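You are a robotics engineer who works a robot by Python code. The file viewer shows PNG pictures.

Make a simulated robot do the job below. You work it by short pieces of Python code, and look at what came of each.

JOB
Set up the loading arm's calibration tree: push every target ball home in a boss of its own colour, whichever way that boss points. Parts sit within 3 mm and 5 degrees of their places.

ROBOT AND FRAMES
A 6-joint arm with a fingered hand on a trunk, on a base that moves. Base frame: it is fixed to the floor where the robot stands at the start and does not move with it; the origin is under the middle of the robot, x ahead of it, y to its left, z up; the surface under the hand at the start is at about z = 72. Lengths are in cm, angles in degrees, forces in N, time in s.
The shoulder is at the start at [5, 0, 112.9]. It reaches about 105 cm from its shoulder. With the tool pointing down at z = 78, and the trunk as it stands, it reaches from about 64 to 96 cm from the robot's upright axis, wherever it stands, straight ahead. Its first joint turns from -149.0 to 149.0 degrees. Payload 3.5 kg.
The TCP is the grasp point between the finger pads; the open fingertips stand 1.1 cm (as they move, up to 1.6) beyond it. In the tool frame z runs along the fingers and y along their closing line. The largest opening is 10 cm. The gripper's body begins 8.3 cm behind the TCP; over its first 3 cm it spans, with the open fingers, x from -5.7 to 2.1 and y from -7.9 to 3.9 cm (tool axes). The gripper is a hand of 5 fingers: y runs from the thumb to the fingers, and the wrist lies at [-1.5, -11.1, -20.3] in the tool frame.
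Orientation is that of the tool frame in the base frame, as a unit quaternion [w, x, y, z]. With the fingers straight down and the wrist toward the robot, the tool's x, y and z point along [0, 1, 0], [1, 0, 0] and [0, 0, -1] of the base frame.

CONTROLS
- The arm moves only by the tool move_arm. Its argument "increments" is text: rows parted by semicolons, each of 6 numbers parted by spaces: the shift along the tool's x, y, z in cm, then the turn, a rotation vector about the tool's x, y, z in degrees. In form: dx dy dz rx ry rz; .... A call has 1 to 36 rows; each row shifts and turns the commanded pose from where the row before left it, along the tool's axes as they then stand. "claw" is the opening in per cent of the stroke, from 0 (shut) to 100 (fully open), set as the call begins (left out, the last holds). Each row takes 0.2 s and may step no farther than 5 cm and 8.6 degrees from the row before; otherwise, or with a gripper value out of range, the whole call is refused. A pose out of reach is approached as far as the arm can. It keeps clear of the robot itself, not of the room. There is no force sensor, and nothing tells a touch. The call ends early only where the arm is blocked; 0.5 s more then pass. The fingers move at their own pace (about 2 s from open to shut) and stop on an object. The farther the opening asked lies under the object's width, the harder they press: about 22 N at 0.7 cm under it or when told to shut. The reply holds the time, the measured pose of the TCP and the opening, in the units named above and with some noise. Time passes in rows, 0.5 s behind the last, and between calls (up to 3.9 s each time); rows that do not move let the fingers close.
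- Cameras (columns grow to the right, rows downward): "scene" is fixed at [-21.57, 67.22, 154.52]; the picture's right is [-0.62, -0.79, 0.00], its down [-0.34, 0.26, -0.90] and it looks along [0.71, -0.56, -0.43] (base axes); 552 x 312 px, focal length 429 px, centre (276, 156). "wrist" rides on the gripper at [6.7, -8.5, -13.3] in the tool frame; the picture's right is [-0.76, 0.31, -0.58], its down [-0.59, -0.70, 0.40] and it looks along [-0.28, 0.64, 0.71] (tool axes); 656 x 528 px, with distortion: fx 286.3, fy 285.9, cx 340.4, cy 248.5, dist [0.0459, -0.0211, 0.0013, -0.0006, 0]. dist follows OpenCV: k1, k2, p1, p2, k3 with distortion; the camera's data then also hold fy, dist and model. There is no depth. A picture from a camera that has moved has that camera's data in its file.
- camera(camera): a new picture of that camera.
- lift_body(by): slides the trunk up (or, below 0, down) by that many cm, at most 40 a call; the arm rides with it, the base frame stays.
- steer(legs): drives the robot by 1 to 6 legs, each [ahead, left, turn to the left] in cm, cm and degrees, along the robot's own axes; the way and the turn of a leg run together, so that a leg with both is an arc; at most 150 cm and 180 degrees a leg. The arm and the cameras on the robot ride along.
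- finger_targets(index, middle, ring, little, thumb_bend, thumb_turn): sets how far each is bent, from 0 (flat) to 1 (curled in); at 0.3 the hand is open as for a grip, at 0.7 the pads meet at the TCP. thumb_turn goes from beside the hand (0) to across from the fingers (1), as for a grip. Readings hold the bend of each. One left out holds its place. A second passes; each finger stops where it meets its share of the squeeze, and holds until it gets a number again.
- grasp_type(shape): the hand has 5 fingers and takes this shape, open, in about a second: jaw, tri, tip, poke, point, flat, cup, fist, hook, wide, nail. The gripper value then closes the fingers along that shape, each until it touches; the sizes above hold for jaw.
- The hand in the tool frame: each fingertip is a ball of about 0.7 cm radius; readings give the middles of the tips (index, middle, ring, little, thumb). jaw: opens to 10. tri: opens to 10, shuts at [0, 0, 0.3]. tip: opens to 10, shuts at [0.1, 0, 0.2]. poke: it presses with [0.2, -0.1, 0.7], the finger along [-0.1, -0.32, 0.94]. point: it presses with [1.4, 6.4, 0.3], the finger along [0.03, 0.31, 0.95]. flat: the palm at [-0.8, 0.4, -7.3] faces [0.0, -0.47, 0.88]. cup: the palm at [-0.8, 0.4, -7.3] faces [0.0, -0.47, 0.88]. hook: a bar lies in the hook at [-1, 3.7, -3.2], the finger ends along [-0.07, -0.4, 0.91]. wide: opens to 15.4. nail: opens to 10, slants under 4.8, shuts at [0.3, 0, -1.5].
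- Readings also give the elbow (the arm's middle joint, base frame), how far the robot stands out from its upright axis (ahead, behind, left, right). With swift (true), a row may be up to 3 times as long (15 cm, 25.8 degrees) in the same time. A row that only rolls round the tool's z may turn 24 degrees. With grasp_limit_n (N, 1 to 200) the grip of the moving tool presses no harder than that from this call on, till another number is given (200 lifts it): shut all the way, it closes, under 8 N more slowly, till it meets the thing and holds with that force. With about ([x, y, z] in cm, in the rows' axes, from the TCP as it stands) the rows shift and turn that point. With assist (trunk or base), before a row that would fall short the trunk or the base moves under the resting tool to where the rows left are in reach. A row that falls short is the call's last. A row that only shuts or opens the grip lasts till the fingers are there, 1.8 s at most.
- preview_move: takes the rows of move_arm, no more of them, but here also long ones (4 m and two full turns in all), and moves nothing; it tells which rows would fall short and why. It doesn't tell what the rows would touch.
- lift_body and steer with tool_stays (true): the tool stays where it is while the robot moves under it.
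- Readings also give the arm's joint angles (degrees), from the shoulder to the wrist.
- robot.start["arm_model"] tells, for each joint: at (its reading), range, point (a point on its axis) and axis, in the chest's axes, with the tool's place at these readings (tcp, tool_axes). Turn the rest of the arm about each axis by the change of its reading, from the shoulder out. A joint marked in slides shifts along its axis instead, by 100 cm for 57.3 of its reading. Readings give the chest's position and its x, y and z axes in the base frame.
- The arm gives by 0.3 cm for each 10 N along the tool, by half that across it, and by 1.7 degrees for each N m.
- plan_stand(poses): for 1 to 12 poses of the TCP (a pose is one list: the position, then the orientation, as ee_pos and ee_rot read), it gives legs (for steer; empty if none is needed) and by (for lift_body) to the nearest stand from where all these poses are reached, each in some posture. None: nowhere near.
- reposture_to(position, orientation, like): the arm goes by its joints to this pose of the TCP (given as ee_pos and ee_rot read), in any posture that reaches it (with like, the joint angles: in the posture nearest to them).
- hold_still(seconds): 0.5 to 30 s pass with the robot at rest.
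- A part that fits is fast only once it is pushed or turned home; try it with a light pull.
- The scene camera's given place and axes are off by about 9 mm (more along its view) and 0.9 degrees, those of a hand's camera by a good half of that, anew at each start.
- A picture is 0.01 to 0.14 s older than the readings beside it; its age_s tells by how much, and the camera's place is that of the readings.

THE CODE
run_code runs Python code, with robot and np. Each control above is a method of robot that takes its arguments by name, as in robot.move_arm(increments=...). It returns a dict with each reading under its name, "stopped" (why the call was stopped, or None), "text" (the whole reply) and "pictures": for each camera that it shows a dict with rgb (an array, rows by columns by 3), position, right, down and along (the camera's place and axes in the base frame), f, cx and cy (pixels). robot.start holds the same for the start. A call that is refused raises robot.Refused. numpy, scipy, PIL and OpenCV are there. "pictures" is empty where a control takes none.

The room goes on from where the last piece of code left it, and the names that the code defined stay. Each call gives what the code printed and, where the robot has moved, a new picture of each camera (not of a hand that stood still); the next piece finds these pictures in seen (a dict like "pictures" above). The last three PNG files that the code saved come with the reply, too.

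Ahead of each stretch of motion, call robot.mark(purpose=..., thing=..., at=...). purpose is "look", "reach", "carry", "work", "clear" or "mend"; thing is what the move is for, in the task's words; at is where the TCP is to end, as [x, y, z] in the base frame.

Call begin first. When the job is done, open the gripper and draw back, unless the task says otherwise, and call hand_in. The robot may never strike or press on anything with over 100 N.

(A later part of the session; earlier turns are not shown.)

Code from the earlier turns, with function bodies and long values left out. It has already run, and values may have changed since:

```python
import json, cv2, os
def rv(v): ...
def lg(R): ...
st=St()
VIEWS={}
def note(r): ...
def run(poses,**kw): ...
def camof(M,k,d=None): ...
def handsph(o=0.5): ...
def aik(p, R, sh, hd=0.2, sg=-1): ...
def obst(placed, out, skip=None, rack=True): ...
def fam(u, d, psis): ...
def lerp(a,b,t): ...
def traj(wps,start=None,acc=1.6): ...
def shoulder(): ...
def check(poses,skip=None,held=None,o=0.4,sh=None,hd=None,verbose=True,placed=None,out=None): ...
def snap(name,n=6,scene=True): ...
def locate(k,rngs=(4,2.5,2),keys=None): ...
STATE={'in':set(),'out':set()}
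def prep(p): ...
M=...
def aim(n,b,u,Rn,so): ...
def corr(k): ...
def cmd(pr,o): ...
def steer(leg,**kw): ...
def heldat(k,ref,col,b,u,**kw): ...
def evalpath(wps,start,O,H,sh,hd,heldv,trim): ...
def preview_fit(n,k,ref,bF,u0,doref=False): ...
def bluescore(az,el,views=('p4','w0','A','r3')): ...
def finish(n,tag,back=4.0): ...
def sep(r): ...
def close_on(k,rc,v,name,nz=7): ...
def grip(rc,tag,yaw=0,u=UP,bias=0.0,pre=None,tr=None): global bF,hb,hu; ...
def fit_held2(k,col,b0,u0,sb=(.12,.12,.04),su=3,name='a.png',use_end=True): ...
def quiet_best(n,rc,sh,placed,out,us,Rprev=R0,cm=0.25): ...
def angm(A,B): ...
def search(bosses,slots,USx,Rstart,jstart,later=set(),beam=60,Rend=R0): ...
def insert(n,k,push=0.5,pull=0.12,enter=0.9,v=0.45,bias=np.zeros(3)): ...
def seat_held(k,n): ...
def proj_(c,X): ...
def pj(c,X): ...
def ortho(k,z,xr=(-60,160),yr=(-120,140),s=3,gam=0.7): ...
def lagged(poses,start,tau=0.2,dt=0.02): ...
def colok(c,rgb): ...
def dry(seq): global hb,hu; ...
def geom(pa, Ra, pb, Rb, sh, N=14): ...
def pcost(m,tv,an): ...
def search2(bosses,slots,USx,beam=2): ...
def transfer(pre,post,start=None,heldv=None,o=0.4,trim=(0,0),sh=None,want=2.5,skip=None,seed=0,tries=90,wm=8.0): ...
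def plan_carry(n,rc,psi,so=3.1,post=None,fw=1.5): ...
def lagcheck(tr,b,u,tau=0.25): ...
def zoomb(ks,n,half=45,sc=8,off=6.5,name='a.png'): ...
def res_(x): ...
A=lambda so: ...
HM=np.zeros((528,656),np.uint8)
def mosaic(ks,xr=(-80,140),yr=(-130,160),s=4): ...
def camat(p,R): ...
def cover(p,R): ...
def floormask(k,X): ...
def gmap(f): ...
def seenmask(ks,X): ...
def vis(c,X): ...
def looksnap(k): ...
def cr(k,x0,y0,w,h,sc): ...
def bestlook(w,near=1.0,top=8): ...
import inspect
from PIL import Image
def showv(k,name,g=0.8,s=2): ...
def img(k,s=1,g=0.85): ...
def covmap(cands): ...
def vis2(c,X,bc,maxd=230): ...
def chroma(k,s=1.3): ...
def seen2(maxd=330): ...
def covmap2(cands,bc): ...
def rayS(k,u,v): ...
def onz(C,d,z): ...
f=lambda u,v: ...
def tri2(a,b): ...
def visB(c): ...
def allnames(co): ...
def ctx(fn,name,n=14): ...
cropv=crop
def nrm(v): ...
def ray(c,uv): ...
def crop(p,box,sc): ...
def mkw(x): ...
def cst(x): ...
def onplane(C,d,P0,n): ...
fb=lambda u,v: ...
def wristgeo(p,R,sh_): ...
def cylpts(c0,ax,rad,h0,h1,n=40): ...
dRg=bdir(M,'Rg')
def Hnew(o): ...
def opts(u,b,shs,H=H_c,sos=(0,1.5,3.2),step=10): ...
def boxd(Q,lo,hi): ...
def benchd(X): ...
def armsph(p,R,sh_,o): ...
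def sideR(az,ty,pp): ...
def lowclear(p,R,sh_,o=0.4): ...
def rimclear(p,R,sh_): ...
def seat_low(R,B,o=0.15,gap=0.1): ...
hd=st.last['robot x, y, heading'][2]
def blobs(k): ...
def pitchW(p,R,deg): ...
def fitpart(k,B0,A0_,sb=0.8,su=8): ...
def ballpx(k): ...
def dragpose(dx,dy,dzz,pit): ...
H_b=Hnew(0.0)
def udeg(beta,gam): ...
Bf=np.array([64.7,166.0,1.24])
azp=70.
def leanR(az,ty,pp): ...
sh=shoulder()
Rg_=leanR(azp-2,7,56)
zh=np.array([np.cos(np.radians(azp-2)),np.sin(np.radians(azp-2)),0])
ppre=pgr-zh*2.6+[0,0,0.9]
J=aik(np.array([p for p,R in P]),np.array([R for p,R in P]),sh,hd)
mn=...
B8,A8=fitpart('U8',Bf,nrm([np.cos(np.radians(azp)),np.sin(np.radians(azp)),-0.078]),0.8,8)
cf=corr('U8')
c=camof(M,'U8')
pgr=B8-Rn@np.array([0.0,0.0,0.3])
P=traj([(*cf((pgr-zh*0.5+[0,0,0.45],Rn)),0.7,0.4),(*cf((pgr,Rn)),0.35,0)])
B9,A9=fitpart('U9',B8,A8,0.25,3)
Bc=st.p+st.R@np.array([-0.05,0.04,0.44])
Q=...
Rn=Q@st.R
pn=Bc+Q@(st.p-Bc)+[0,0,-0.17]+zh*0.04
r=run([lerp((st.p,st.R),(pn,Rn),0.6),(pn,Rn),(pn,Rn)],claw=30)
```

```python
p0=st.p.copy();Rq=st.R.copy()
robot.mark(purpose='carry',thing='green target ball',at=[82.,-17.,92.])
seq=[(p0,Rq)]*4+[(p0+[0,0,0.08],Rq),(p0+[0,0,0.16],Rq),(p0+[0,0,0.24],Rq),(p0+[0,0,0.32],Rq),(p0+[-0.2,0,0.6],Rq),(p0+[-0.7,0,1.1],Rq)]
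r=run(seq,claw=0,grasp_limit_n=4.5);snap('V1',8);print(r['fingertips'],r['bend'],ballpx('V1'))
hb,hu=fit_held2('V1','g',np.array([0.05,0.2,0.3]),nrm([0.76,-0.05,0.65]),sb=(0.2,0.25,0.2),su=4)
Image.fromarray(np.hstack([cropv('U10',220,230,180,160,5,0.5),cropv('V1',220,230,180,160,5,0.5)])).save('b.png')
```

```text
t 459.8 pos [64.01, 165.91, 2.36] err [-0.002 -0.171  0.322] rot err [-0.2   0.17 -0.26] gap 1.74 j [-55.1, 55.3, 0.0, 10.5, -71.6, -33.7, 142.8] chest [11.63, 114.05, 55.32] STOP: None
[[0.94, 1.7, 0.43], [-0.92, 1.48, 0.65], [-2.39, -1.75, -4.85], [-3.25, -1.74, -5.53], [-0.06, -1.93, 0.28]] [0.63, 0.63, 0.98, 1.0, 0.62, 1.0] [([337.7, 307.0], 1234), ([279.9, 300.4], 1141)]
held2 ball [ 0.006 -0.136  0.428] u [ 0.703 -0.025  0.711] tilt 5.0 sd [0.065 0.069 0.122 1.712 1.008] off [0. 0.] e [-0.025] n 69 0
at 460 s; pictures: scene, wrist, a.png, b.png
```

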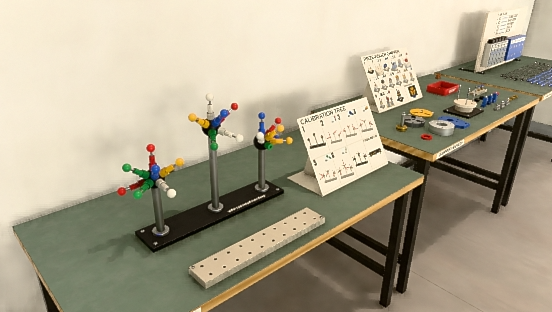

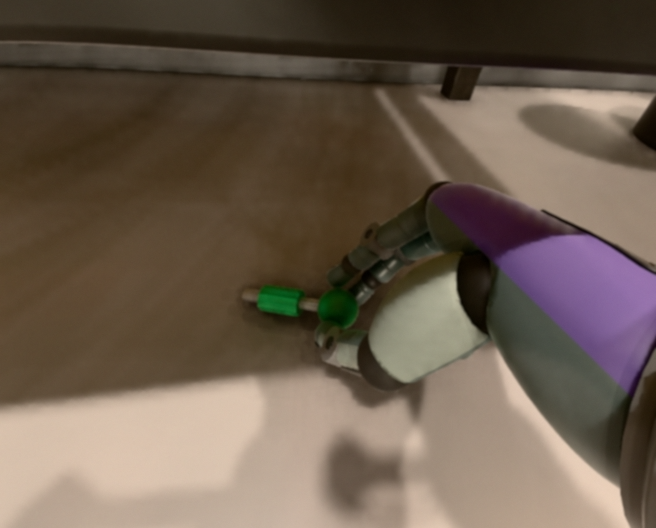

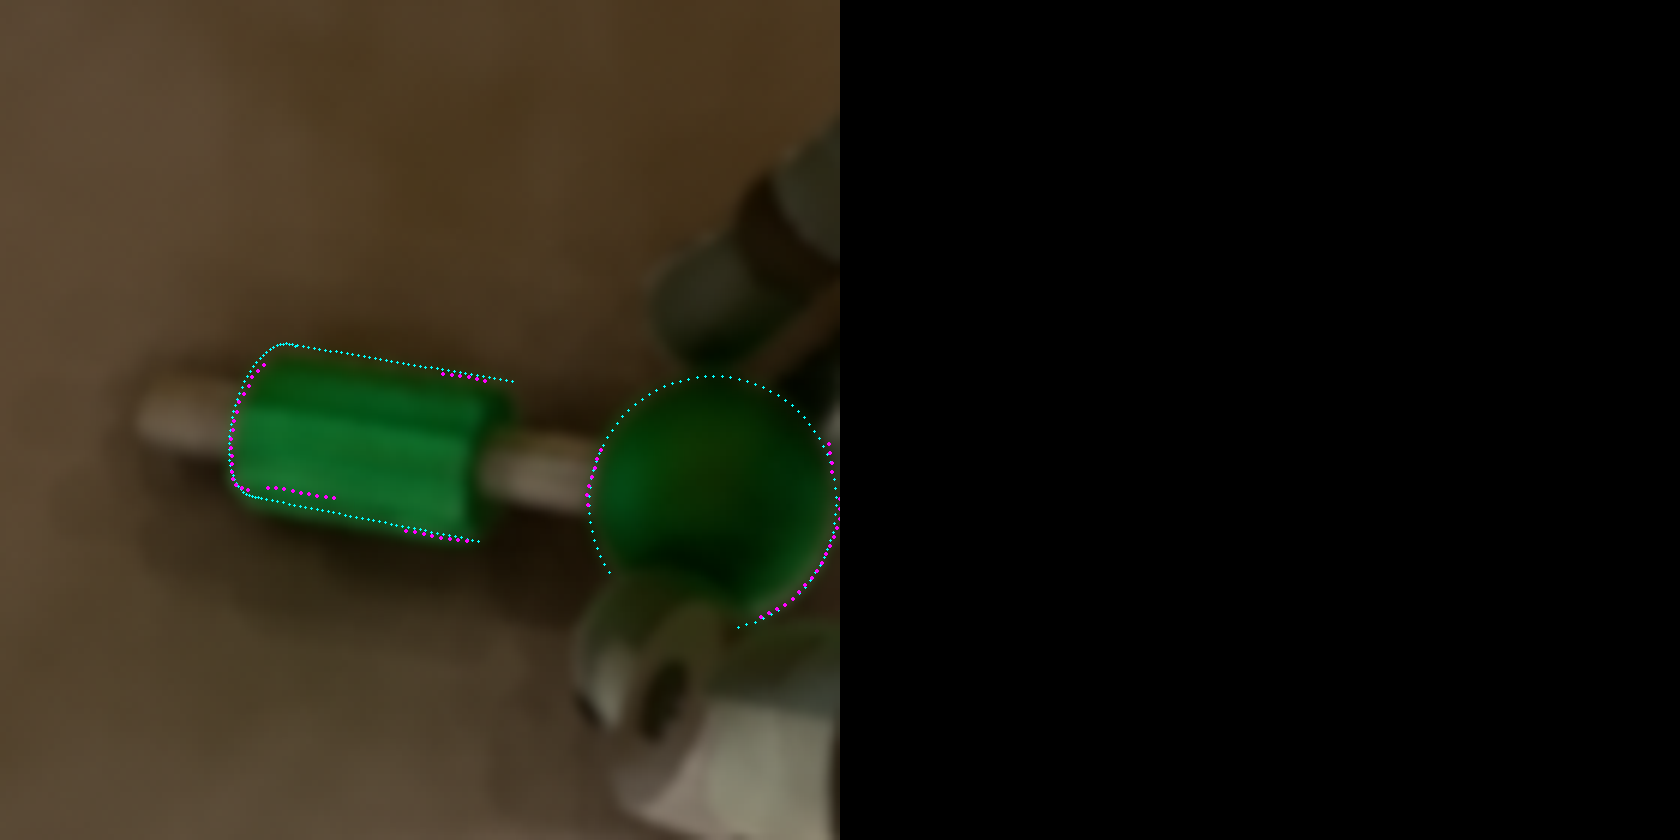

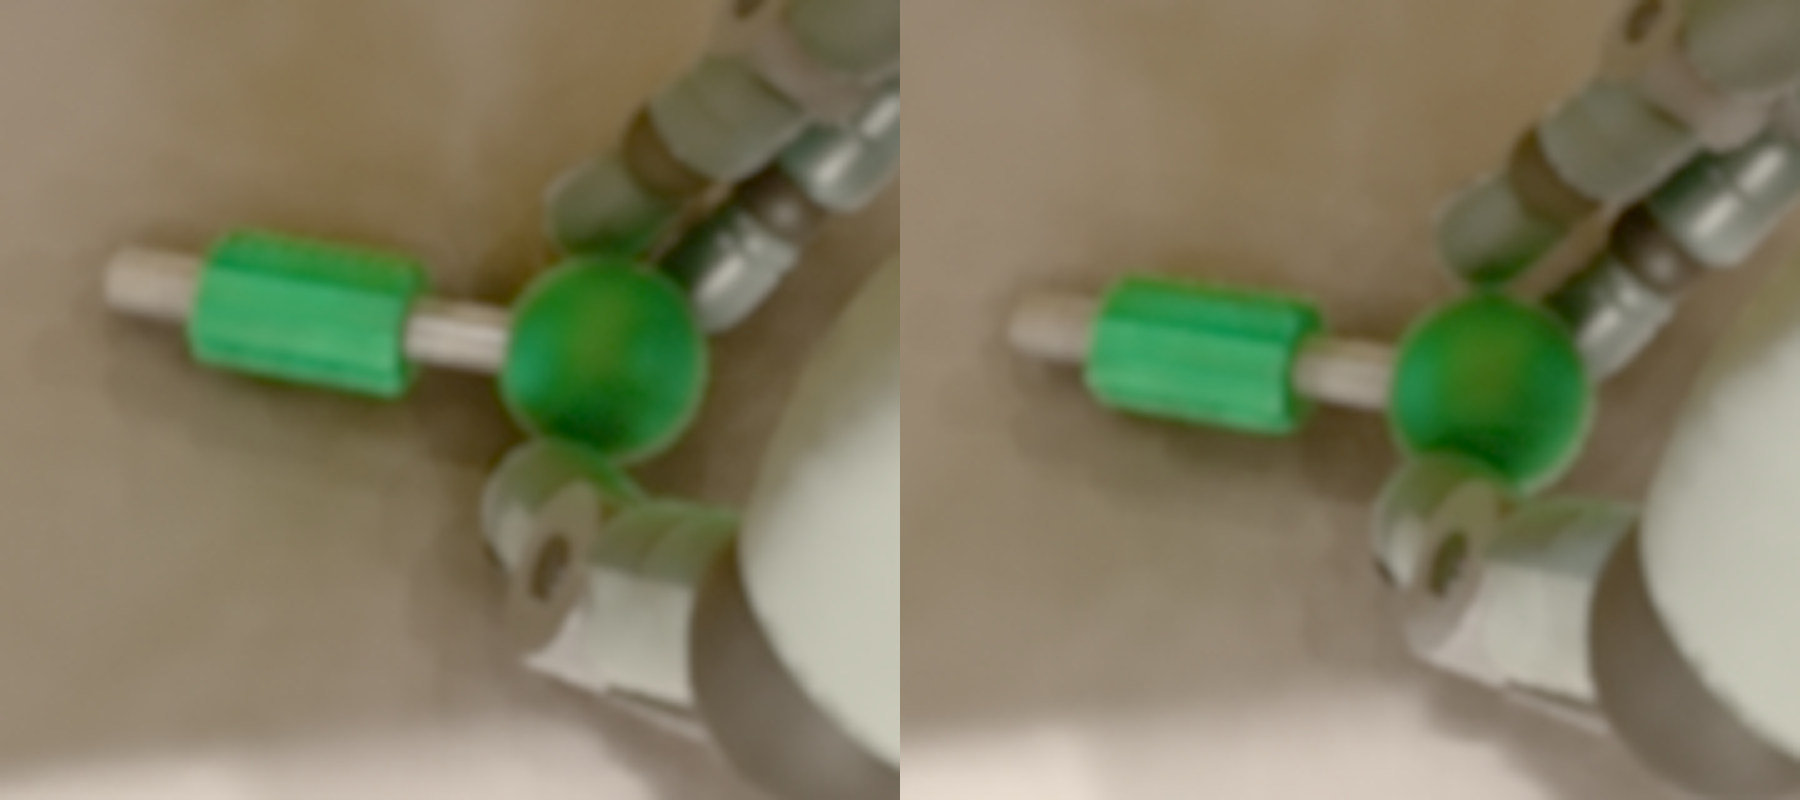

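```python
from scipy.optimize import least_squares
def fitmask(k,b0,u0,name='b.png',sb=0.5,su=25,thr=None,verbose=True):
    V_=VIEWS[k];c=camof(M,k);f_=V_['rgb'].astype(np.float32)
    toimg=lambda Xt:np.c_[pj(c,c['tp']+np.atleast_2d(Xt)@c['tR'].T)]
    g_=(f_[...,1]-f_[...,0]);cen=toimg(np.array([b0,b0+u0*3.7]))
    x0,y0=np.maximum((cen.min(0)-55).astype(int),0);x1,y1=(cen.max(0)+55).astype(int)
    S_=4;up_=lambda a:cv2.resize(a[y0:y1,x0:x1],None,fx=S_,fy=S_,interpolation=cv2.INTER_CUBIC)
    gn_=up_(g_/(f_[...,1]+f_[...,0]+10));msk=(gn_>(thr or 0.2)).astype(np.uint8)
    nl,lab,stt,_=cv2.connectedComponentsWithStats(msk);msk=np.isin(lab,[i for i in range(1,nl) if stt[i,4]>150*S_*S_]).astype(np.uint8)
    cs_,_=cv2.findContours(msk,cv2.RETR_EXTERNAL,cv2.CHAIN_APPROX_NONE);pt=(np.vstack([a[:,0] for a in cs_])[::4]+.5)/S_-.5+[x0,y0]
    T_=np.array(V_['tips']);keep=np.ones(len(pt),bool)
    for tp_,bk in ((T_[4],[0.1,-1.3,-1.3]),(T_[0],[0,0.7,-1.3]),(T_[1],[0,0.7,-1.3])):
        for s_,rr_ in ((0,17),(0.5,18),(1,19)): keep&=np.linalg.norm(pt-toimg(tp_+s_*np.array(bk))[0],axis=1)>rr_
    keep&=HM[np.round(pt[:,1]).astype(int),np.round(pt[:,0]).astype(int)]*0==0;pt=pt[keep]
    Dt=ray(c,pt)@c['tR'];Ct_=c['tR'].T@(c['position']-c['tp']);tg=M['tg']
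    e1_=nrm(np.cross(u0,[0,1,0.01]));e2_=np.cross(u0,e1_)
    def model(x):
        b=b0+x[:3];u=nrm(u0+x[3]*e1_+x[4]*e2_);hull=cv2.convexHull(toimg(cylpts(b,u,tg[3],tg[1],tg[2],60)).astype(np.float32));return b,u,hull
    def rs_(x):
        b,u,hull=model(x);q=b-Ct_;L_=np.linalg.norm(q);db=(np.linalg.norm(np.cross(Dt,q),axis=1)-tg[0])*c['f']/L_*1.05
        hp=hull[:,0].astype(float);ed=np.roll(hp,-1,0)-hp;n_=np.c_[ed[:,1],-ed[:,0]];n_/=np.linalg.norm(n_,axis=1,keepdims=True)+1e-9
        if ((hp.mean(0)-hp)*n_).sum()>0: n_=-n_
        dc=((pt[:,None]-hp[None])*n_[None]).sum(2).max(1)
        return np.r_[np.minimum(db,dc)-x[5],x[:3]/sb*1.5,x[3:5]/np.radians(su)*1.5,x[5]/0.25*1.5]
    o=least_squares(rs_,np.zeros(6),loss='soft_l1',f_scale=2.0,diff_step=None,x_scale=[.1,.1,.1,.02,.02,.3],jac='3-point' if False else lambda x:np.array([(rs_(x+h)-rs_(x-h))/(2*h.sum()) for h in np.diag([.01,.01,.01,.003,.003,.05])]).T)
    o=least_squares(rs_,o.x,loss='cauchy',f_scale=0.5,x_scale=[.1,.1,.1,.02,.02,.3],jac=lambda x:np.array([(rs_(x+h)-rs_(x-h))/(2*h.sum()) for h in np.diag([.01,.01,.01,.003,.003,.05])]).T)
    b,u,hull=model(o.x)
    if verbose: print(k,'mask fit b',b.round(2),'u',u.round(3),'beta %.1f gam %.1f'%(np.degrees(np.arctan2(u[0],u[2])),np.degrees(np.arcsin(u[1]))),'e %.2f med %.2f'%(o.x[5],np.median(np.abs(o.fun[:-6]))),'dist tips',np.linalg.norm(T_[[0,1,4]]-b,axis=1).round(2),'ball px',toimg(b)[0].round(1),'pin px',toimg(b+u*6.5)[0].round(1))
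    if name:
        Z=6;im_=cv2.resize((255*(np.clip(f_[y0:y1,x0:x1],0,255)/255)**0.6).astype(np.uint8),None,fx=Z,fy=Z,interpolation=cv2.INTER_CUBIC)
        dr=lambda Q,col_:[cv2.circle(im_,(int((a_-x0+.5)*Z),int((b_-y0+.5)*Z)),1,col_,-1) for a_,b_ in Q]
        dr(pt,(255,0,255));dr(hull[:,0],(0,255,255));dr(toimg(cylpts(b,nrm(b-Ct_),tg[0],0,0,60)),(0,255,255));dr(toimg(cylpts(b,u,tg[5],6.3,6.3,30)),(255,255,0));Image.fromarray(im_).save(name)
    return b,u
for k_,b_ in (('U9',[-0.05,0.04,0.44]),('U10',[0.1,0.27,0.25]),('V1',[0,-0.1,0.43])): hb,hu=fitmask(k_,np.array(b_),nrm([0.76,-0.05,0.65]),name='a.png')
P=traj([(st.p+[-4,0,0.2],st.R,1.2,2),(st.p+[-14,-1,3.5],st.R,2.0,0)])
for p,R in P[::2]: print(p.round(1),lowclear(p+[0,0,0.3],R,sh,0.0)['bench'],'rim %.1f'%rimclear(p,R,sh),aik(p[None],R[None],sh,hd)[0].round(0))
r=run(P);snap('V2',8);print(r['fingertips'],ballpx('V2'))
hb,hu=fitmask('V2',hb,hu)
```

```text
U9 mask fit b [-0.33  0.38  0.93] u [ 0.881 -0.214  0.422] beta 64.4 gam -12.3 e 0.02 med 0.39 dist tips [2.54 2.25 3.01] ball px [339.3 306.9] pin px [234.8 287.6]
U10 mask fit b [-0.29  0.76  0.97] u [ 0.87  -0.236  0.433] beta 63.5 gam -13.6 e 0.39 med 0.33 dist tips [1.82 1.71 2.68] ball px [340.3 301.6] pin px [236.8 285.3]
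V1 mask fit b [-0.68  0.73  1.87] u [ 0.868 -0.243  0.433] beta 63.5 gam -14.0 e 0.54 med 0.30 dist tips [2.37 1.45 3.16] ball px [336.7 308.8] pin px [236.9 294. ]
[ 63.1 166.1   2.1] (1.96, 'hand') rim 3.2 [-56.  55.   0.  10. -71. -34. 143.]
[ 60.8 166.1   2.2] (2.81, 'hand') rim 2.8 [-58.  55.   0.  10. -71. -36. 145.]
[ 57.8 165.9   3. ] (3.4, 'hand') rim 2.5 [-61.  54.   0.   9. -71. -38. 147.]
[ 54.4 165.5   4.1] (4.25, 'hand') rim 2.2 [-64.  54.   0.   8. -71. -40. 148.]
[ 51.  165.2   5.2] (6.4, 'hand') rim 2.0 [-67.  54.   0.   6. -70. -43. 150.]
t 462.3 pos [50.02, 164.89, 5.66] err [ 0.008 -0.191  0.122] rot err [-0.44  0.13 -0.34] gap 1.73 j [-68.6, 53.7, 0.0, 5.9, -70.2, -43.5, 151.0] chest [11.62, 114.05, 55.33] STOP: None
[[0.94, 1.7, 0.43], [-0.88, 1.52, 0.54], [-2.39, -1.75, -4.85], [-3.25, -1.74, -5.53], [-0.06, -1.93, 0.28]] [([337.9, 306.7], 1198), ([280.2, 301.0], 1056)]
V2 mask fit b [-0.64  0.73  1.87] u [ 0.847 -0.238  0.476] beta 60.7 gam -13.7 e -0.07 med 0.35 dist tips [2.34 1.56 3.15] ball px [336.4 308.4] pin px [237.2 295.6]
at 462 s; pictures: scene, wrist, a.png, b.png
```

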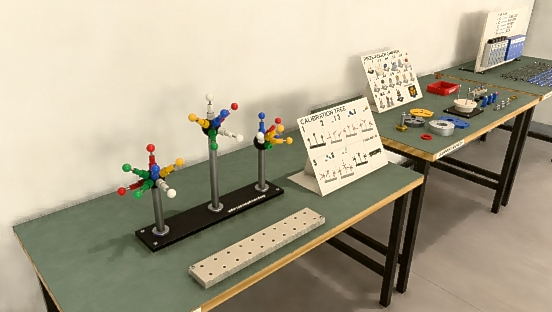

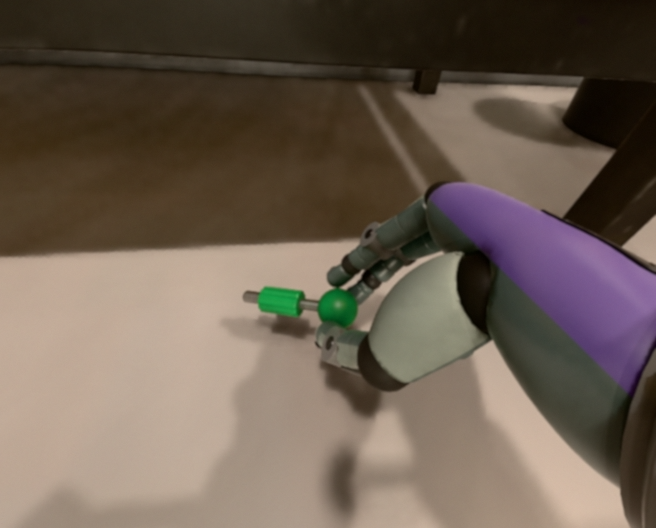

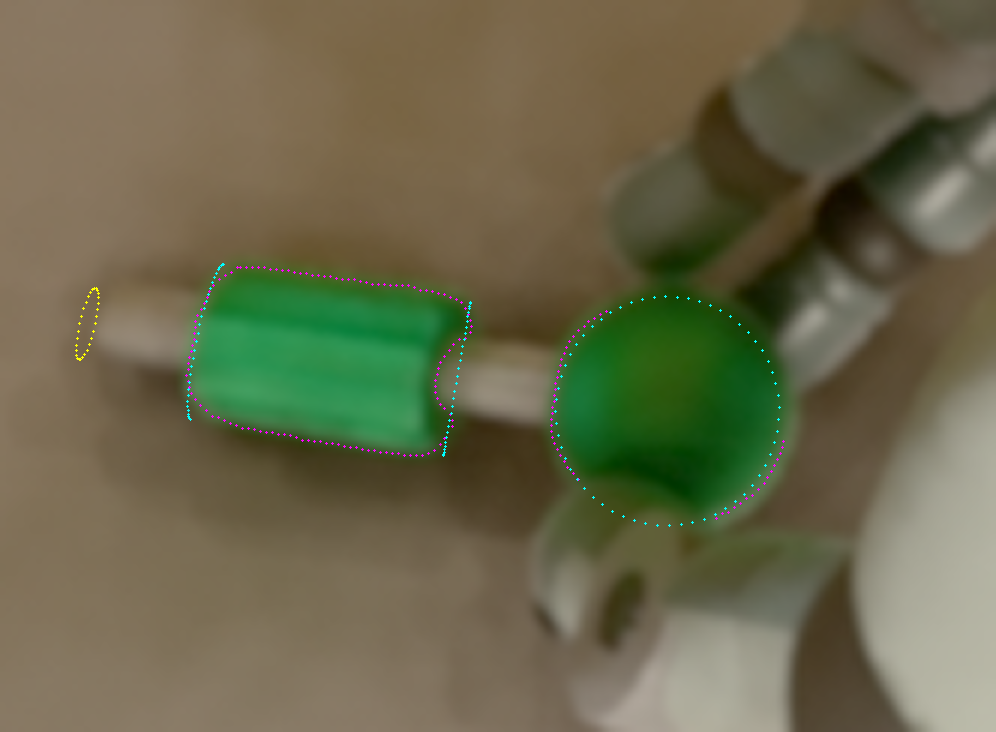

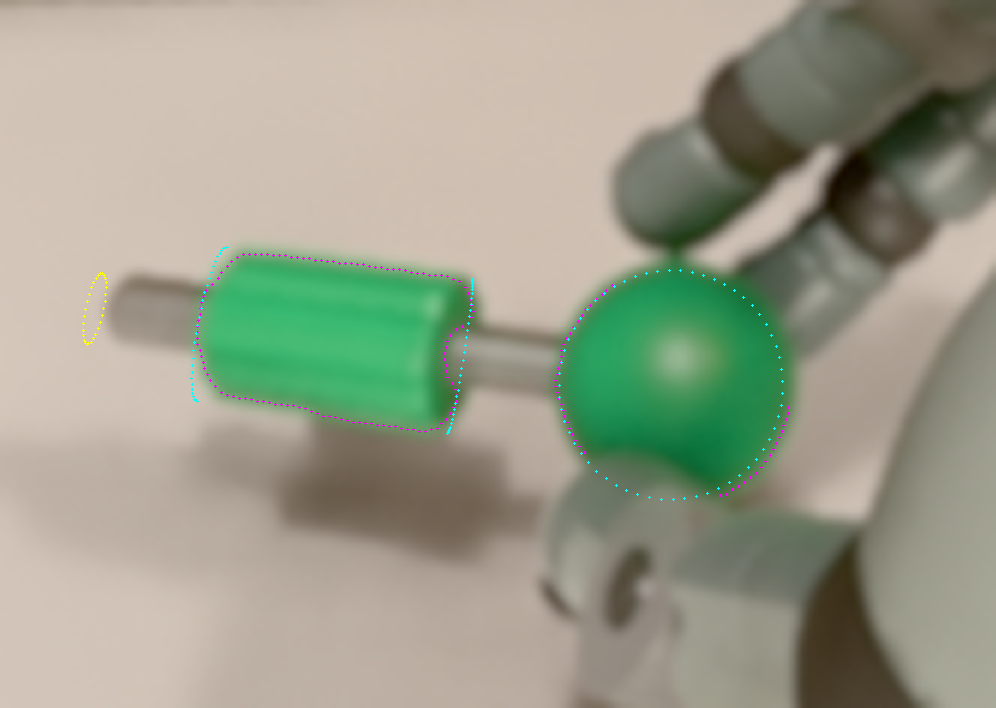

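```python
hb,hu=fit_held2('V2','g',np.array([0.0,-0.1,0.43]),nrm([0.72,-0.06,0.69]),sb=(0.25,0.25,0.25),su=6)
T_=np.array(st.last['fingertips']);print(np.linalg.norm(T_[[0,1,4]]-hb,axis=1))
for shs in (np.array([5,2,95.3]),np.array([5,-15,95.3]),np.array([5,2,112.8])):
    o_=opts(hu,hb,shs,H=H_b,sos=(0,1.5,3.2,7));g_=o_[(o_[:,1]>1.0)&(o_[:,2]>6)]
    print(shs)
    for a_ in g_[::2]:
        R=fam(hu,-dRg,np.array([a_[0]]))[0];p,R=aim('Rg',hb,hu,R,3.1);cc=camat(p,R)
        print('  psi',a_[0],'clear %.1f jm %.0f'%(a_[1],a_[2]),'up in tool',R[2].round(2),'cam',cc['position'].round(0),'j',aik(p[None],R[None],shs)[0].round(0),'turn %.0f'%np.linalg.norm(lg(R@st.R.T)))
```

```text
held2 ball [ 0.022 -0.076  0.462] u [ 0.68  -0.059  0.731] tilt 3.3 sd [0.029 0.039 0.06  1.056 0.666] off [0. 0.] e [-0.052] n 132 0
[1.999 1.835 1.865]
[ 5.   2.  95.3]
  psi -180.0 clear 2.2 jm 19 up in tool [-0.53 -0.65  0.55] cam [ 76. -34.  86.] j [ 32.  85.   0.  14.  92. -94. 117.] turn 154
  psi -30.0 clear 3.3 jm 24 up in tool [ 0.34  0.93 -0.13] cam [74. -1. 88.] j [   4.   79.    0.    7. -132.  -59.  147.] turn 89
  psi -10.0 clear 3.5 jm 19 up in tool [ 0.55  0.76 -0.34] cam [73. -1. 94.] j [   3.   85.    0.    6. -108.  -52.  140.] turn 78
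  psi 10.0 clear 3.5 jm 17 up in tool [ 0.71  0.5  -0.5 ] cam [ 73.  -3. 100.] j [  4.  91.   0.   5. -81. -48. 129.] turn 71
  psi 30.0 clear 3.5 jm 18 up in tool [ 0.78  0.17 -0.6 ] cam [ 73.  -7. 104.] j [  7.  96.   0.   6. -53. -48. 117.] turn 68
  psi 50.0 clear 3.5 jm 22 up in tool [ 0.77 -0.17 -0.62] cam [ 73. -12. 107.] j [ 11. 100.   0.   6. -26. -53. 106.] turn 70
  psi 70.0 clear 3.5 jm 29 up in tool [ 0.67 -0.5  -0.55] cam [ 73. -17. 109.] j [ 16. 102.   0.   8.  -3. -60. 100.] turn 77
  psi 90.0 clear 3.5 jm 36 up in tool [ 0.5  -0.76 -0.41] cam [ 74. -23. 108.] j [ 22. 102.   0.   9.  17. -68.  98.] turn 87
  psi 110.0 clear 3.5 jm 37 up in tool [ 0.27 -0.94 -0.22] cam [ 75. -28. 105.] j [ 26. 100.   0.  10.  35. -76.  99.] turn 100
  psi 130.0 clear 3.5 jm 30 up in tool [ 0.02 -1.    0.01] cam [ 75. -32. 100.] j [ 30.  96.   0.  12.  52. -83. 102.] turn 114
  psi 150.0 clear 3.5 jm 25 up in tool [-0.23 -0.94  0.25] cam [ 76. -34.  95.] j [ 32.  92.   0.  13.  68. -88. 107.] turn 130
  psi 170.0 clear 3.5 jm 21 up in tool [-0.44 -0.77  0.46] cam [ 76. -35.  89.] j [ 32.  87.   0.  14.  84. -92. 113.] turn 146
[  5.  -15.   95.3]
  psi -180.0 clear 2.2 jm 33 up in tool [-0.53 -0.65  0.55] cam [ 76. -34.  86.] j [ 19.  84.   0.  10.  94. -81. 115.] turn 154
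  psi -20.0 clear 3.5 jm 26 up in tool [ 0.45  0.86 -0.24] cam [73. -1. 91.] j [ -13.   82.    0.    7. -114.  -70.  135.] turn 84
  psi 0.0 clear 3.5 jm 22 up in tool [ 0.64  0.64 -0.43] cam [73. -2. 97.] j [-14.  88.   0.   6. -94. -66. 133.] turn 74
  psi 20.0 clear 3.5 jm 20 up in tool [ 0.75  0.34 -0.56] cam [ 73.  -5. 102.] j [-12.  93.   0.   6. -72. -63. 130.] turn 69
  psi 40.0 clear 3.5 jm 19 up in tool [ 0.79  0.   -0.62] cam [ 73.  -9. 106.] j [ -8.  98.   0.   6. -50. -62. 125.] turn 68
  psi 60.0 clear 3.5 jm 20 up in tool [ 0.73 -0.34 -0.59] cam [ 73. -14. 108.] j [ -3. 101.   0.   6. -27. -62. 120.] turn 73
  psi 80.0 clear 3.5 jm 22 up in tool [ 0.59 -0.64 -0.49] cam [ 74. -20. 108.] j [  3. 103.   0.   6.  -4. -64. 116.] turn 82
  psi 100.0 clear 3.5 jm 25 up in tool [ 0.39 -0.86 -0.32] cam [ 74. -26. 106.] j [  9. 102.   0.   7.  18. -67. 113.] turn 93
  psi 120.0 clear 3.5 jm 29 up in tool [ 0.15 -0.98 -0.1 ] cam [ 75. -31. 103.] j [ 14.  99.   0.   8.  39. -71. 112.] turn 107
  psi 140.0 clear 3.5 jm 33 up in tool [-0.11 -0.99  0.13] cam [ 76. -34.  98.] j [ 17.  95.   0.   8.  58. -74. 112.] turn 122
  psi 160.0 clear 3.5 jm 36 up in tool [-0.34 -0.87  0.36] cam [ 76. -35.  92.] j [ 19.  89.   0.   9.  76. -78. 113.] turn 137
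[  5.    2.  112.8]
  psi -180.0 clear 2.2 jm 9 up in tool [-0.53 -0.65  0.55] cam [ 76. -34.  86.] j [ 32.  71.   0.  16.  91. -94. 103.] turn 154
  psi -30.0 clear 3.5 jm 11 up in tool [ 0.34  0.93 -0.13] cam [74. -1. 88.] j [   4.   64.    0.   10. -137.  -69.  159.] turn 89
  psi -10.0 clear 3.5 jm 12 up in tool [ 0.55  0.76 -0.34] cam [73. -1. 94.] j [   3.   68.    0.    8. -119.  -58.  158.] turn 78
  psi 10.0 clear 3.5 jm 18 up in tool [ 0.71  0.5  -0.5 ] cam [ 73.  -3. 100.] j [  4.  74.   0.   7. -97. -48. 152.] turn 71
  psi 30.0 clear 3.5 jm 21 up in tool [ 0.78  0.17 -0.6 ] cam [ 73.  -7. 104.] j [  7.  79.   0.   6. -69. -40. 138.] turn 68
  psi 50.0 clear 3.5 jm 21 up in tool [ 0.77 -0.17 -0.62] cam [ 73. -12. 107.] j [ 11.  83.   0.   6. -35. -38. 119.] turn 70
  psi 70.0 clear 3.5 jm 25 up in tool [ 0.67 -0.5  -0.55] cam [ 73. -17. 109.] j [ 16.  85.   0.   7.  -4. -43. 101.] turn 77
  psi 90.0 clear 3.5 jm 33 up in tool [ 0.5  -0.76 -0.41] cam [ 74. -23. 108.] j [ 22.  86.   0.   8.  20. -53.  92.] turn 87
  psi 110.0 clear 3.5 jm 39 up in tool [ 0.27 -0.94 -0.22] cam [ 75. -28. 105.] j [ 26.  84.   0.  10.  39. -63.  89.] turn 100
  psi 130.0 clear 3.5 jm 29 up in tool [ 0.02 -1.    0.01] cam [ 75. -32. 100.] j [ 30.  82.   0.  12.  55. -74.  90.] turn 114
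  psi 150.0 clear 3.5 jm 20 up in tool [-0.23 -0.94  0.25] cam [ 76. -34.  95.] j [ 32.  78.   0.  14.  69. -83.  94.] turn 130
  psi 170.0 clear 3.5 jm 13 up in tool [-0.44 -0.77  0.46] cam [ 76. -35.  89.] j [ 32.  73.   0.  15.  84. -91. 100.] turn 146
at 462 s; pictures: a.png
```

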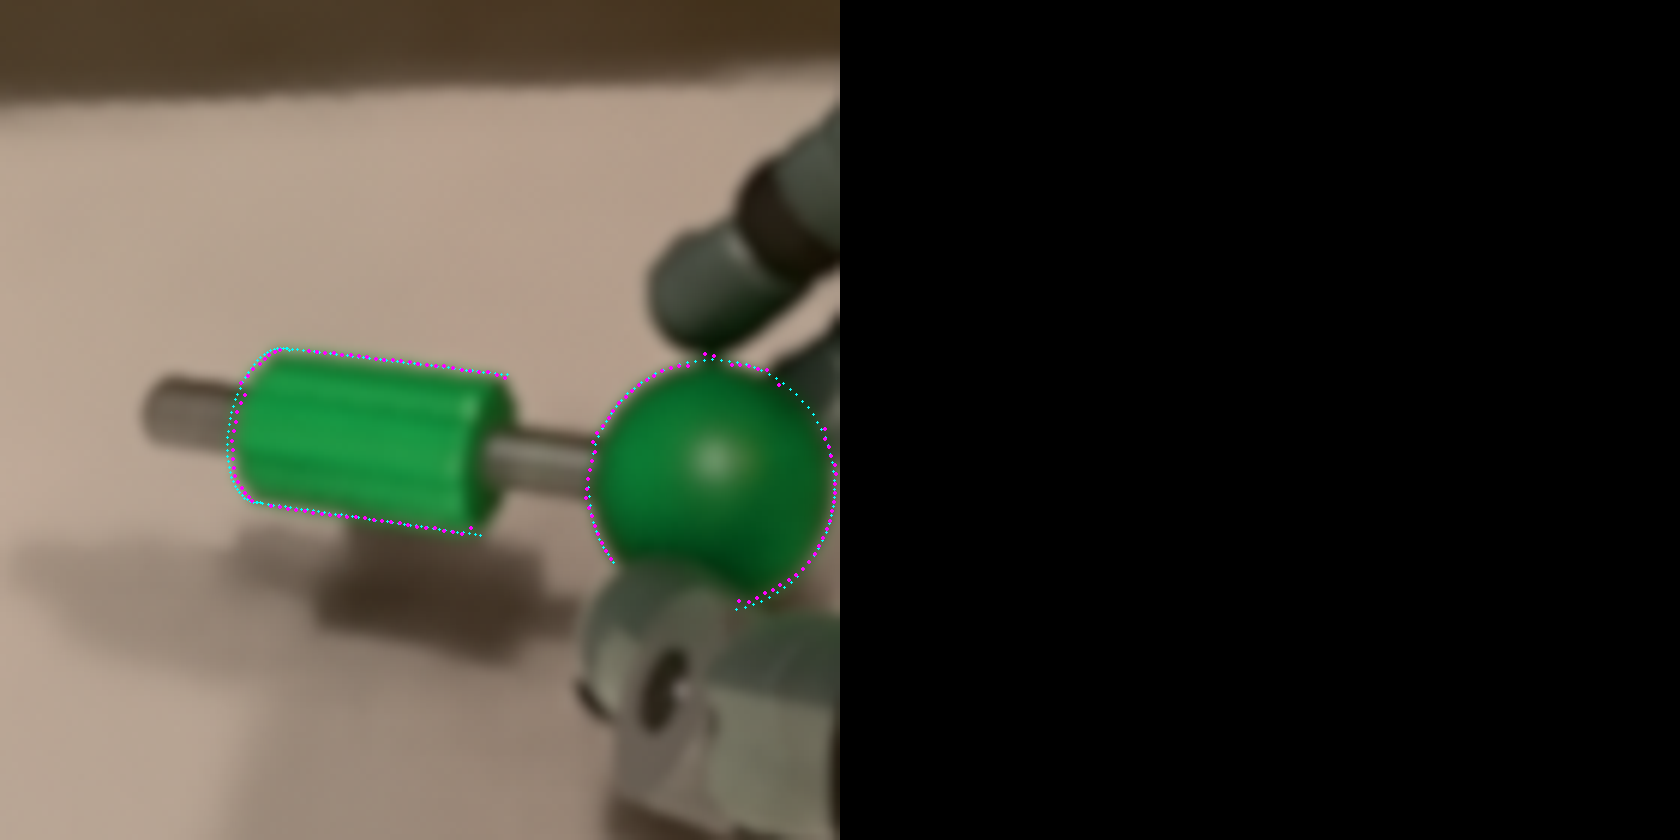

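```python
robot.mark(purpose='carry',thing='green target ball',at=[82.,-17.,92.])
r=steer([-11.3,-112.0,0])
print(st.p,st.last['robot x, y, heading'],st.last['stopped'],st.last['fingertips'])
snap('V3',8);print(ballpx('V3'))
hb,hu=fit_held2('V3','g',hb,hu,sb=(0.25,0.25,0.25),su=6)
```

```text
t 468.0 pos [38.11, 52.33, 5.58] err [-0.32  -0.128  0.042] rot err [-0.24  0.21 -0.47] gap 1.73 j [-68.5, 53.7, 0.0, 5.9, -70.1, -43.5, 150.9] chest [-0.3, 1.62, 55.44] STOP: None
base [-0.03  1.64 -0.3 ]
[38.43  52.458  5.538] [-0.03, 1.64, -0.3] None [[0.94, 1.7, 0.43], [-0.88, 1.52, 0.54], [-2.39, -1.75, -4.85], [-3.25, -1.74, -5.53], [-0.06, -1.93, 0.28]]
[([337.7, 306.8], 1178), ([280.0, 301.5], 1014)]
held2 ball [ 0.029 -0.094  0.448] u [ 0.668 -0.062  0.741] tilt 0.9 sd [0.031 0.044 0.064 1.062 0.657] off [0. 0.] e [-0.042] n 128 0
at 468 s; pictures: scene, wrist, a.png
```

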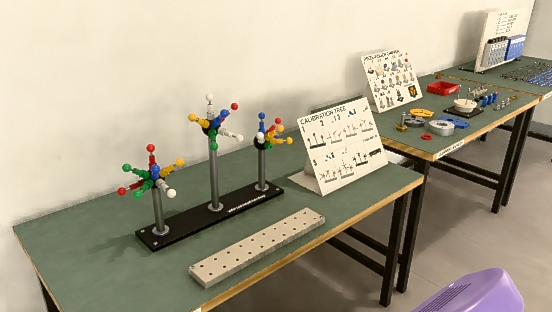

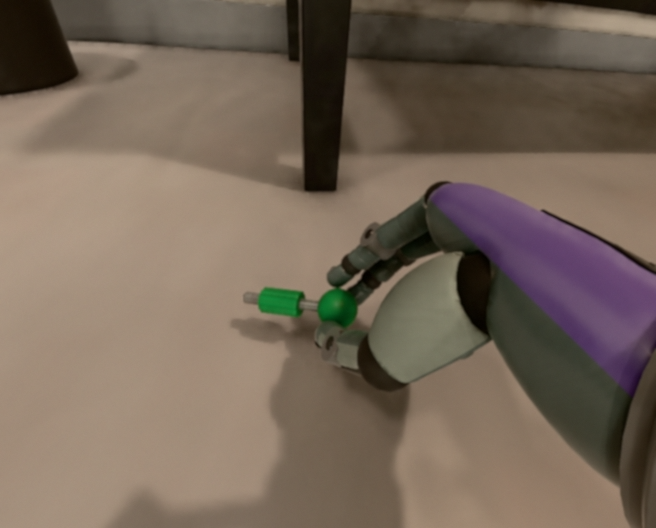

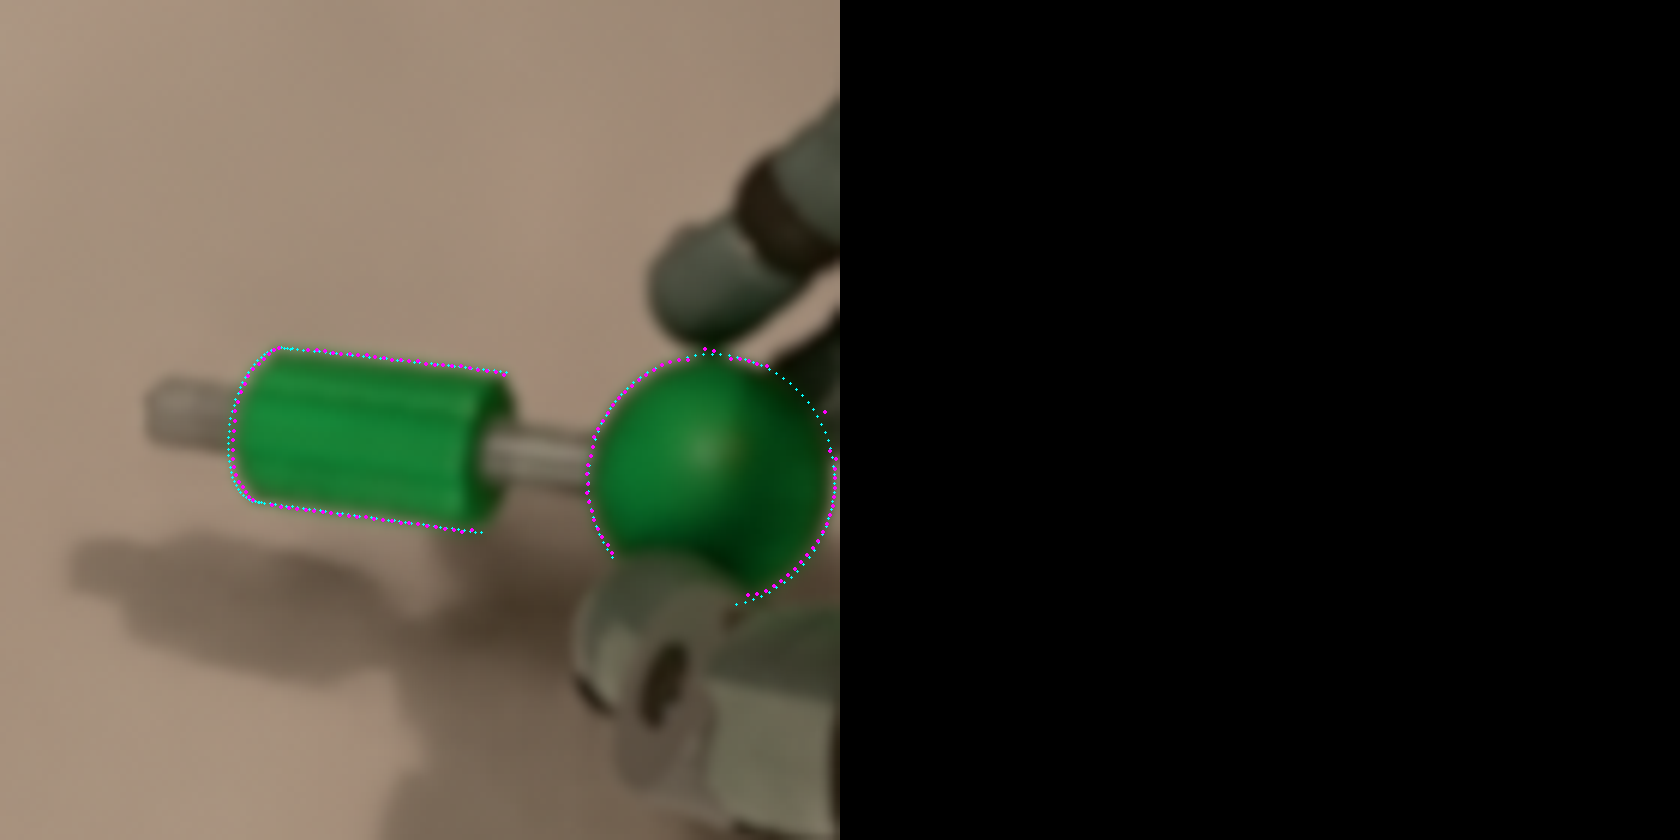

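```python
r=robot.lift_body(by=40);st.p=st.p+[0,0,40];note(r)
snap('V4',8);print(ballpx('V4'),r['fingertips'])
hb,hu=fit_held2('V4','g',hb,hu,sb=(0.25,0.25,0.25),su=6)
sh=shoulder();hd=st.last['robot x, y, heading'][2];print(sh,hd)
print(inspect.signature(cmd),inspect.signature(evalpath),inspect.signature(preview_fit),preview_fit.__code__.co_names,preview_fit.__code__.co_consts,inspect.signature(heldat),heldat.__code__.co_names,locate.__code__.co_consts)
```

```text
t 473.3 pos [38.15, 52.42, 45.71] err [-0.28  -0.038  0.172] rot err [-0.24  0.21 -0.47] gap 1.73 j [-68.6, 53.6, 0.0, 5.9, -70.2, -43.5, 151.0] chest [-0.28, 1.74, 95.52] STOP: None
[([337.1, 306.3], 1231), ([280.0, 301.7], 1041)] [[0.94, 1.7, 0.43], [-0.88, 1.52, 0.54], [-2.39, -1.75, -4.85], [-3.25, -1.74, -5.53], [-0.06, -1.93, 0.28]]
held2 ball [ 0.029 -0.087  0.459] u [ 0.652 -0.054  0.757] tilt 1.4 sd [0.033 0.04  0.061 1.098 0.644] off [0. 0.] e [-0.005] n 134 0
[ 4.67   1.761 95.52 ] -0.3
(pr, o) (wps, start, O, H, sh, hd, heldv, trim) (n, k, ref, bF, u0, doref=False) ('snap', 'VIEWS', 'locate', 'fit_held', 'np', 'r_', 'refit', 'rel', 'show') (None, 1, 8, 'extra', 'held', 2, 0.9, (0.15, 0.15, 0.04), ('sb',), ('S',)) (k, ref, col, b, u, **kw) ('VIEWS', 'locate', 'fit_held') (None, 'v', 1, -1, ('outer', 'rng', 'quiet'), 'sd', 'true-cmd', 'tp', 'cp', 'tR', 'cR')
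at 473 s; pictures: scene, wrist, a.png
```

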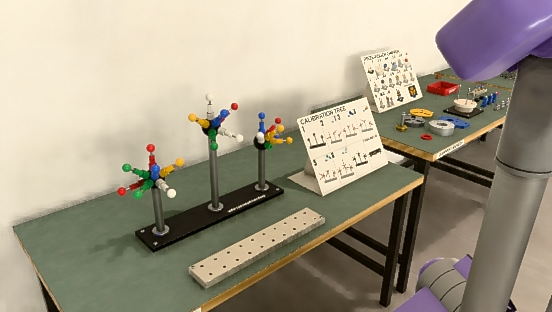

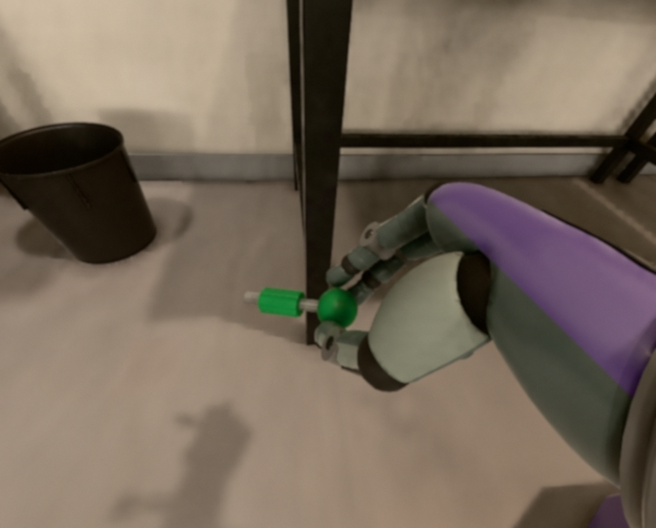

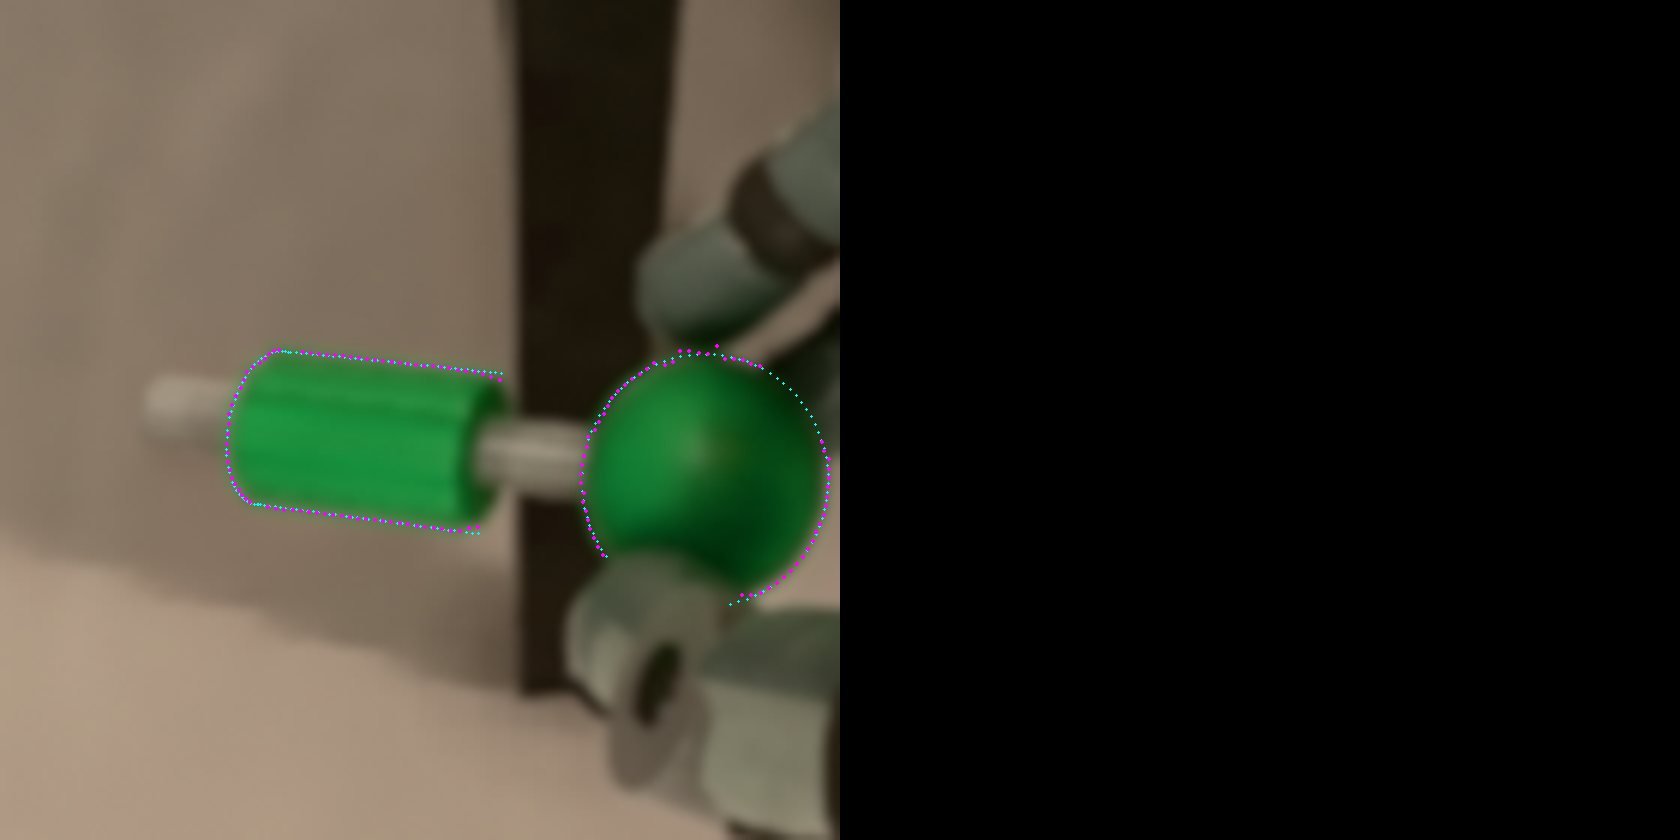

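```python
psi=110.
Rt=fam(hu,-dRg,np.array([psi]))[0];pt_,Rt=aim('Rg',hb,hu,Rt,3.5)
pt_=pt_+np.array([0.15,0,-0.1])*0
O_=obst(STATE['in'],STATE['out'],None);HS=handsph(0.0);start=(st.p,st.R)
def mkw(x):
    A_=lerp(start,(pt_,Rt),x[3])[1];B_=lerp(start,(pt_,Rt),x[10])[1]
    return [(x[:3],rv(x[4:7])@A_,4.4,16),(x[7:10],rv(x[11:14])@B_,4.4,16),(pt_+dRg*4.5,Rt,4.0,(8,3.5)),(pt_,Rt,2.0,0)]
def cst(x):
    c_,m_,dj_,L_=evalpath(mkw(x),start,O_,HS,sh,hd,(hb,hu),(0,4));return L_+20*max(0,4.5-c_)+8*max(0,9-m_)+5*max(0,dj_-4),(round(float(c_),1),round(float(m_),1),round(float(dj_),1),round(float(L_),1))
x=np.array([43,52,84,0.25,0,0,0, 66,20,90,0.65,0,0,0.]);cb,inf=cst(x);print(cb,inf)
rs=np.random.RandomState(1);sg=np.array([2,3,2,.07,6,6,6,2,4,2,.07,6,6,6])
for i in range(500):
    y=x+rs.randn(14)*sg*(rs.rand(14)<.35)*(1 if i<300 else .5);y[3]=np.clip(y[3],0,.6);y[10]=np.clip(y[10],.3,1);cy,iy=cst(y)
    if cy<cb: x,cb,inf=y,cy,iy
print(cb,inf,x.round(2));P=traj(mkw(x));c=check(P,held=(hb,hu),o=0)
J=aik(np.array([p for p,R in P]),np.array([R for p,R in P]),sh,hd)
for (p,R),j_ in list(zip(P,J))[::2]:
    X_,rad_,lab_=armsph(p,R,sh,0.0);X_=np.vstack([X_,p+R@(hb+hu*6.5)]);rad_=np.r_[rad_,0.4]
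    xe=53-0.07*(X_[:,1]-30)-0.5;dd=np.hypot(np.maximum(xe-X_[:,0],0),np.maximum(X_[:,2]-72.5,0))-rad_
    print(p.round(0),j_.round(0),'bench %.1f'%dd.min())
```

```text
317.8755221175638 (5.4, -13.4, 0.9, 138.6)
144.74980703089238 (4.7, 9.7, 1.3, 144.7) [46.08 53.6  87.72  0.21  1.87 19.88  0.81 71.92 15.78 95.96  0.46 -6.51  3.89 -5.18]
rows 31 clear [ 6.93 11.85  4.72] @ [30 30  7] held 1.19 @ 30 jm 9.7 @ 14 dj [5. 5. 0. 1. 7. 5. 6.] end [ 25. 100.   0.  10.  33. -72. 100.]
[39. 52. 47.] [-68.  55.   0.   6. -68. -43. 149.] bench 9.0
[40. 53. 54.] [-66.  62.   0.   4. -56. -44. 138.] bench 7.5
[41. 53. 62.] [-63.  72.   0.   2. -42. -49. 126.] bench 5.8
[43. 53. 71.] [-60.  83.   0.   2. -30. -57. 117.] bench 4.2
[45. 52. 79.] [-56.  93.   0.   2. -22. -66. 111.] bench 5.3
[49. 49. 86.] [-50. 101.   0.   3. -16. -73. 108.] bench 11.7
[54. 43. 90.] [-42. 105.   0.   2. -14. -74. 104.] bench 15.3
[58. 36. 92.] [-34. 106.   0.   2. -12. -73. 100.] bench 16.9
[63. 28. 93.] [-25. 107.   0.   2.  -9. -71.  96.] bench 18.5
[67. 21. 94.] [-17. 108.   0.   3.  -5. -70.  93.] bench 19.6
[71. 13. 95.] [ -7. 107.   0.   3.   1. -68.  92.] bench 19.9
[72.  5. 94.] [  2. 106.   0.   4.   9. -68.  92.] bench 19.5
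[73. -3. 94.] [ 11. 104.   0.   4.  18. -69.  93.] bench 18.5
[ 74. -10.  93.] [ 20. 102.   0.   6.  27. -71.  95.] bench 17.0
[ 76. -17.  92.] [ 25. 100.   0.   8.  33. -73.  98.] bench 15.9
[ 79. -18.  92.] [ 25. 100.   0.  10.  33. -72. 100.] bench 16.0
at 473 s; pictures: none, as the robot has not moved
```

```python
robot.mark(purpose='carry',thing='green target ball',at=[float(v) for v in pt_])
r=run(P);print(r['fingertips'])
snap('p21',10);print(ballpx('p21'))
VIEWS['p21']['extra']=VIEWS['p20'].get('extra')
print({k_:type(v_) for k_,v_ in VIEWS['p20'].items()})
Image.fromarray(np.hstack([cropv('p21',150,200,250,200,4,0.7),cropv('p21_s',230,95,80,80,10,0.8)])).save('b.png')
```

```text
t 480.8 pos [78.47, -17.79, 92.3] err [-0.391 -0.112  0.372] rot err [ 0.31  0.04 -0.06] gap 1.89 j [25.3, 100.0, 0.0, 9.4, 33.7, -72.7, 99.7] chest [-0.16, 1.63, 95.49] STOP: None
[[0.75, 1.69, 0.3], [-0.88, 1.52, 0.54], [-2.27, -1.78, -5.02], [-3.17, -1.72, -5.74], [-0.06, -1.93, 0.28]]
[([132.2, 156.0], 852), ([148.5, 216.9], 1155), ([207.0, 290.3], 1340), ([336.8, 305.8], 1287), ([280.7, 302.0], 1146), ([76.0, 333.8], 1419), ([8.0, 383.3], 656)]
{'position': <class 'numpy.ndarray'>, 'right': <class 'numpy.ndarray'>, 'down': <class 'numpy.ndarray'>, 'along': <class 'numpy.ndarray'>, 'f': <class 'float'>, 'cx': <class 'float'>, 'cy': <class 'float'>, 'fy': <class 'float'>, 'dist': <class 'numpy.ndarray'>, 'model': <class 'str'>, 'age_s': <class 'float'>, 'rgb': <class 'numpy.ndarray'>, 'ee': <class 'numpy.ndarray'>, 'eR': <class 'numpy.ndarray'>, 'cp': <class 'numpy.ndarray'>, 'cR': <class 'numpy.ndarray'>, 'tips': <class 'numpy.ndarray'>, 'j': <class 'numpy.ndarray'>, 'chest': <class 'numpy.ndarray'>, 'state': <class 'dict'>, 'img': <class 'numpy.ndarray'>, 'gam': <class 'float'>,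 'held': <class 'tuple'>, 'extra': <class 'function'>, 'heldS': <class 'dict'>}
at 481 s; pictures: scene, wrist, b.png
```

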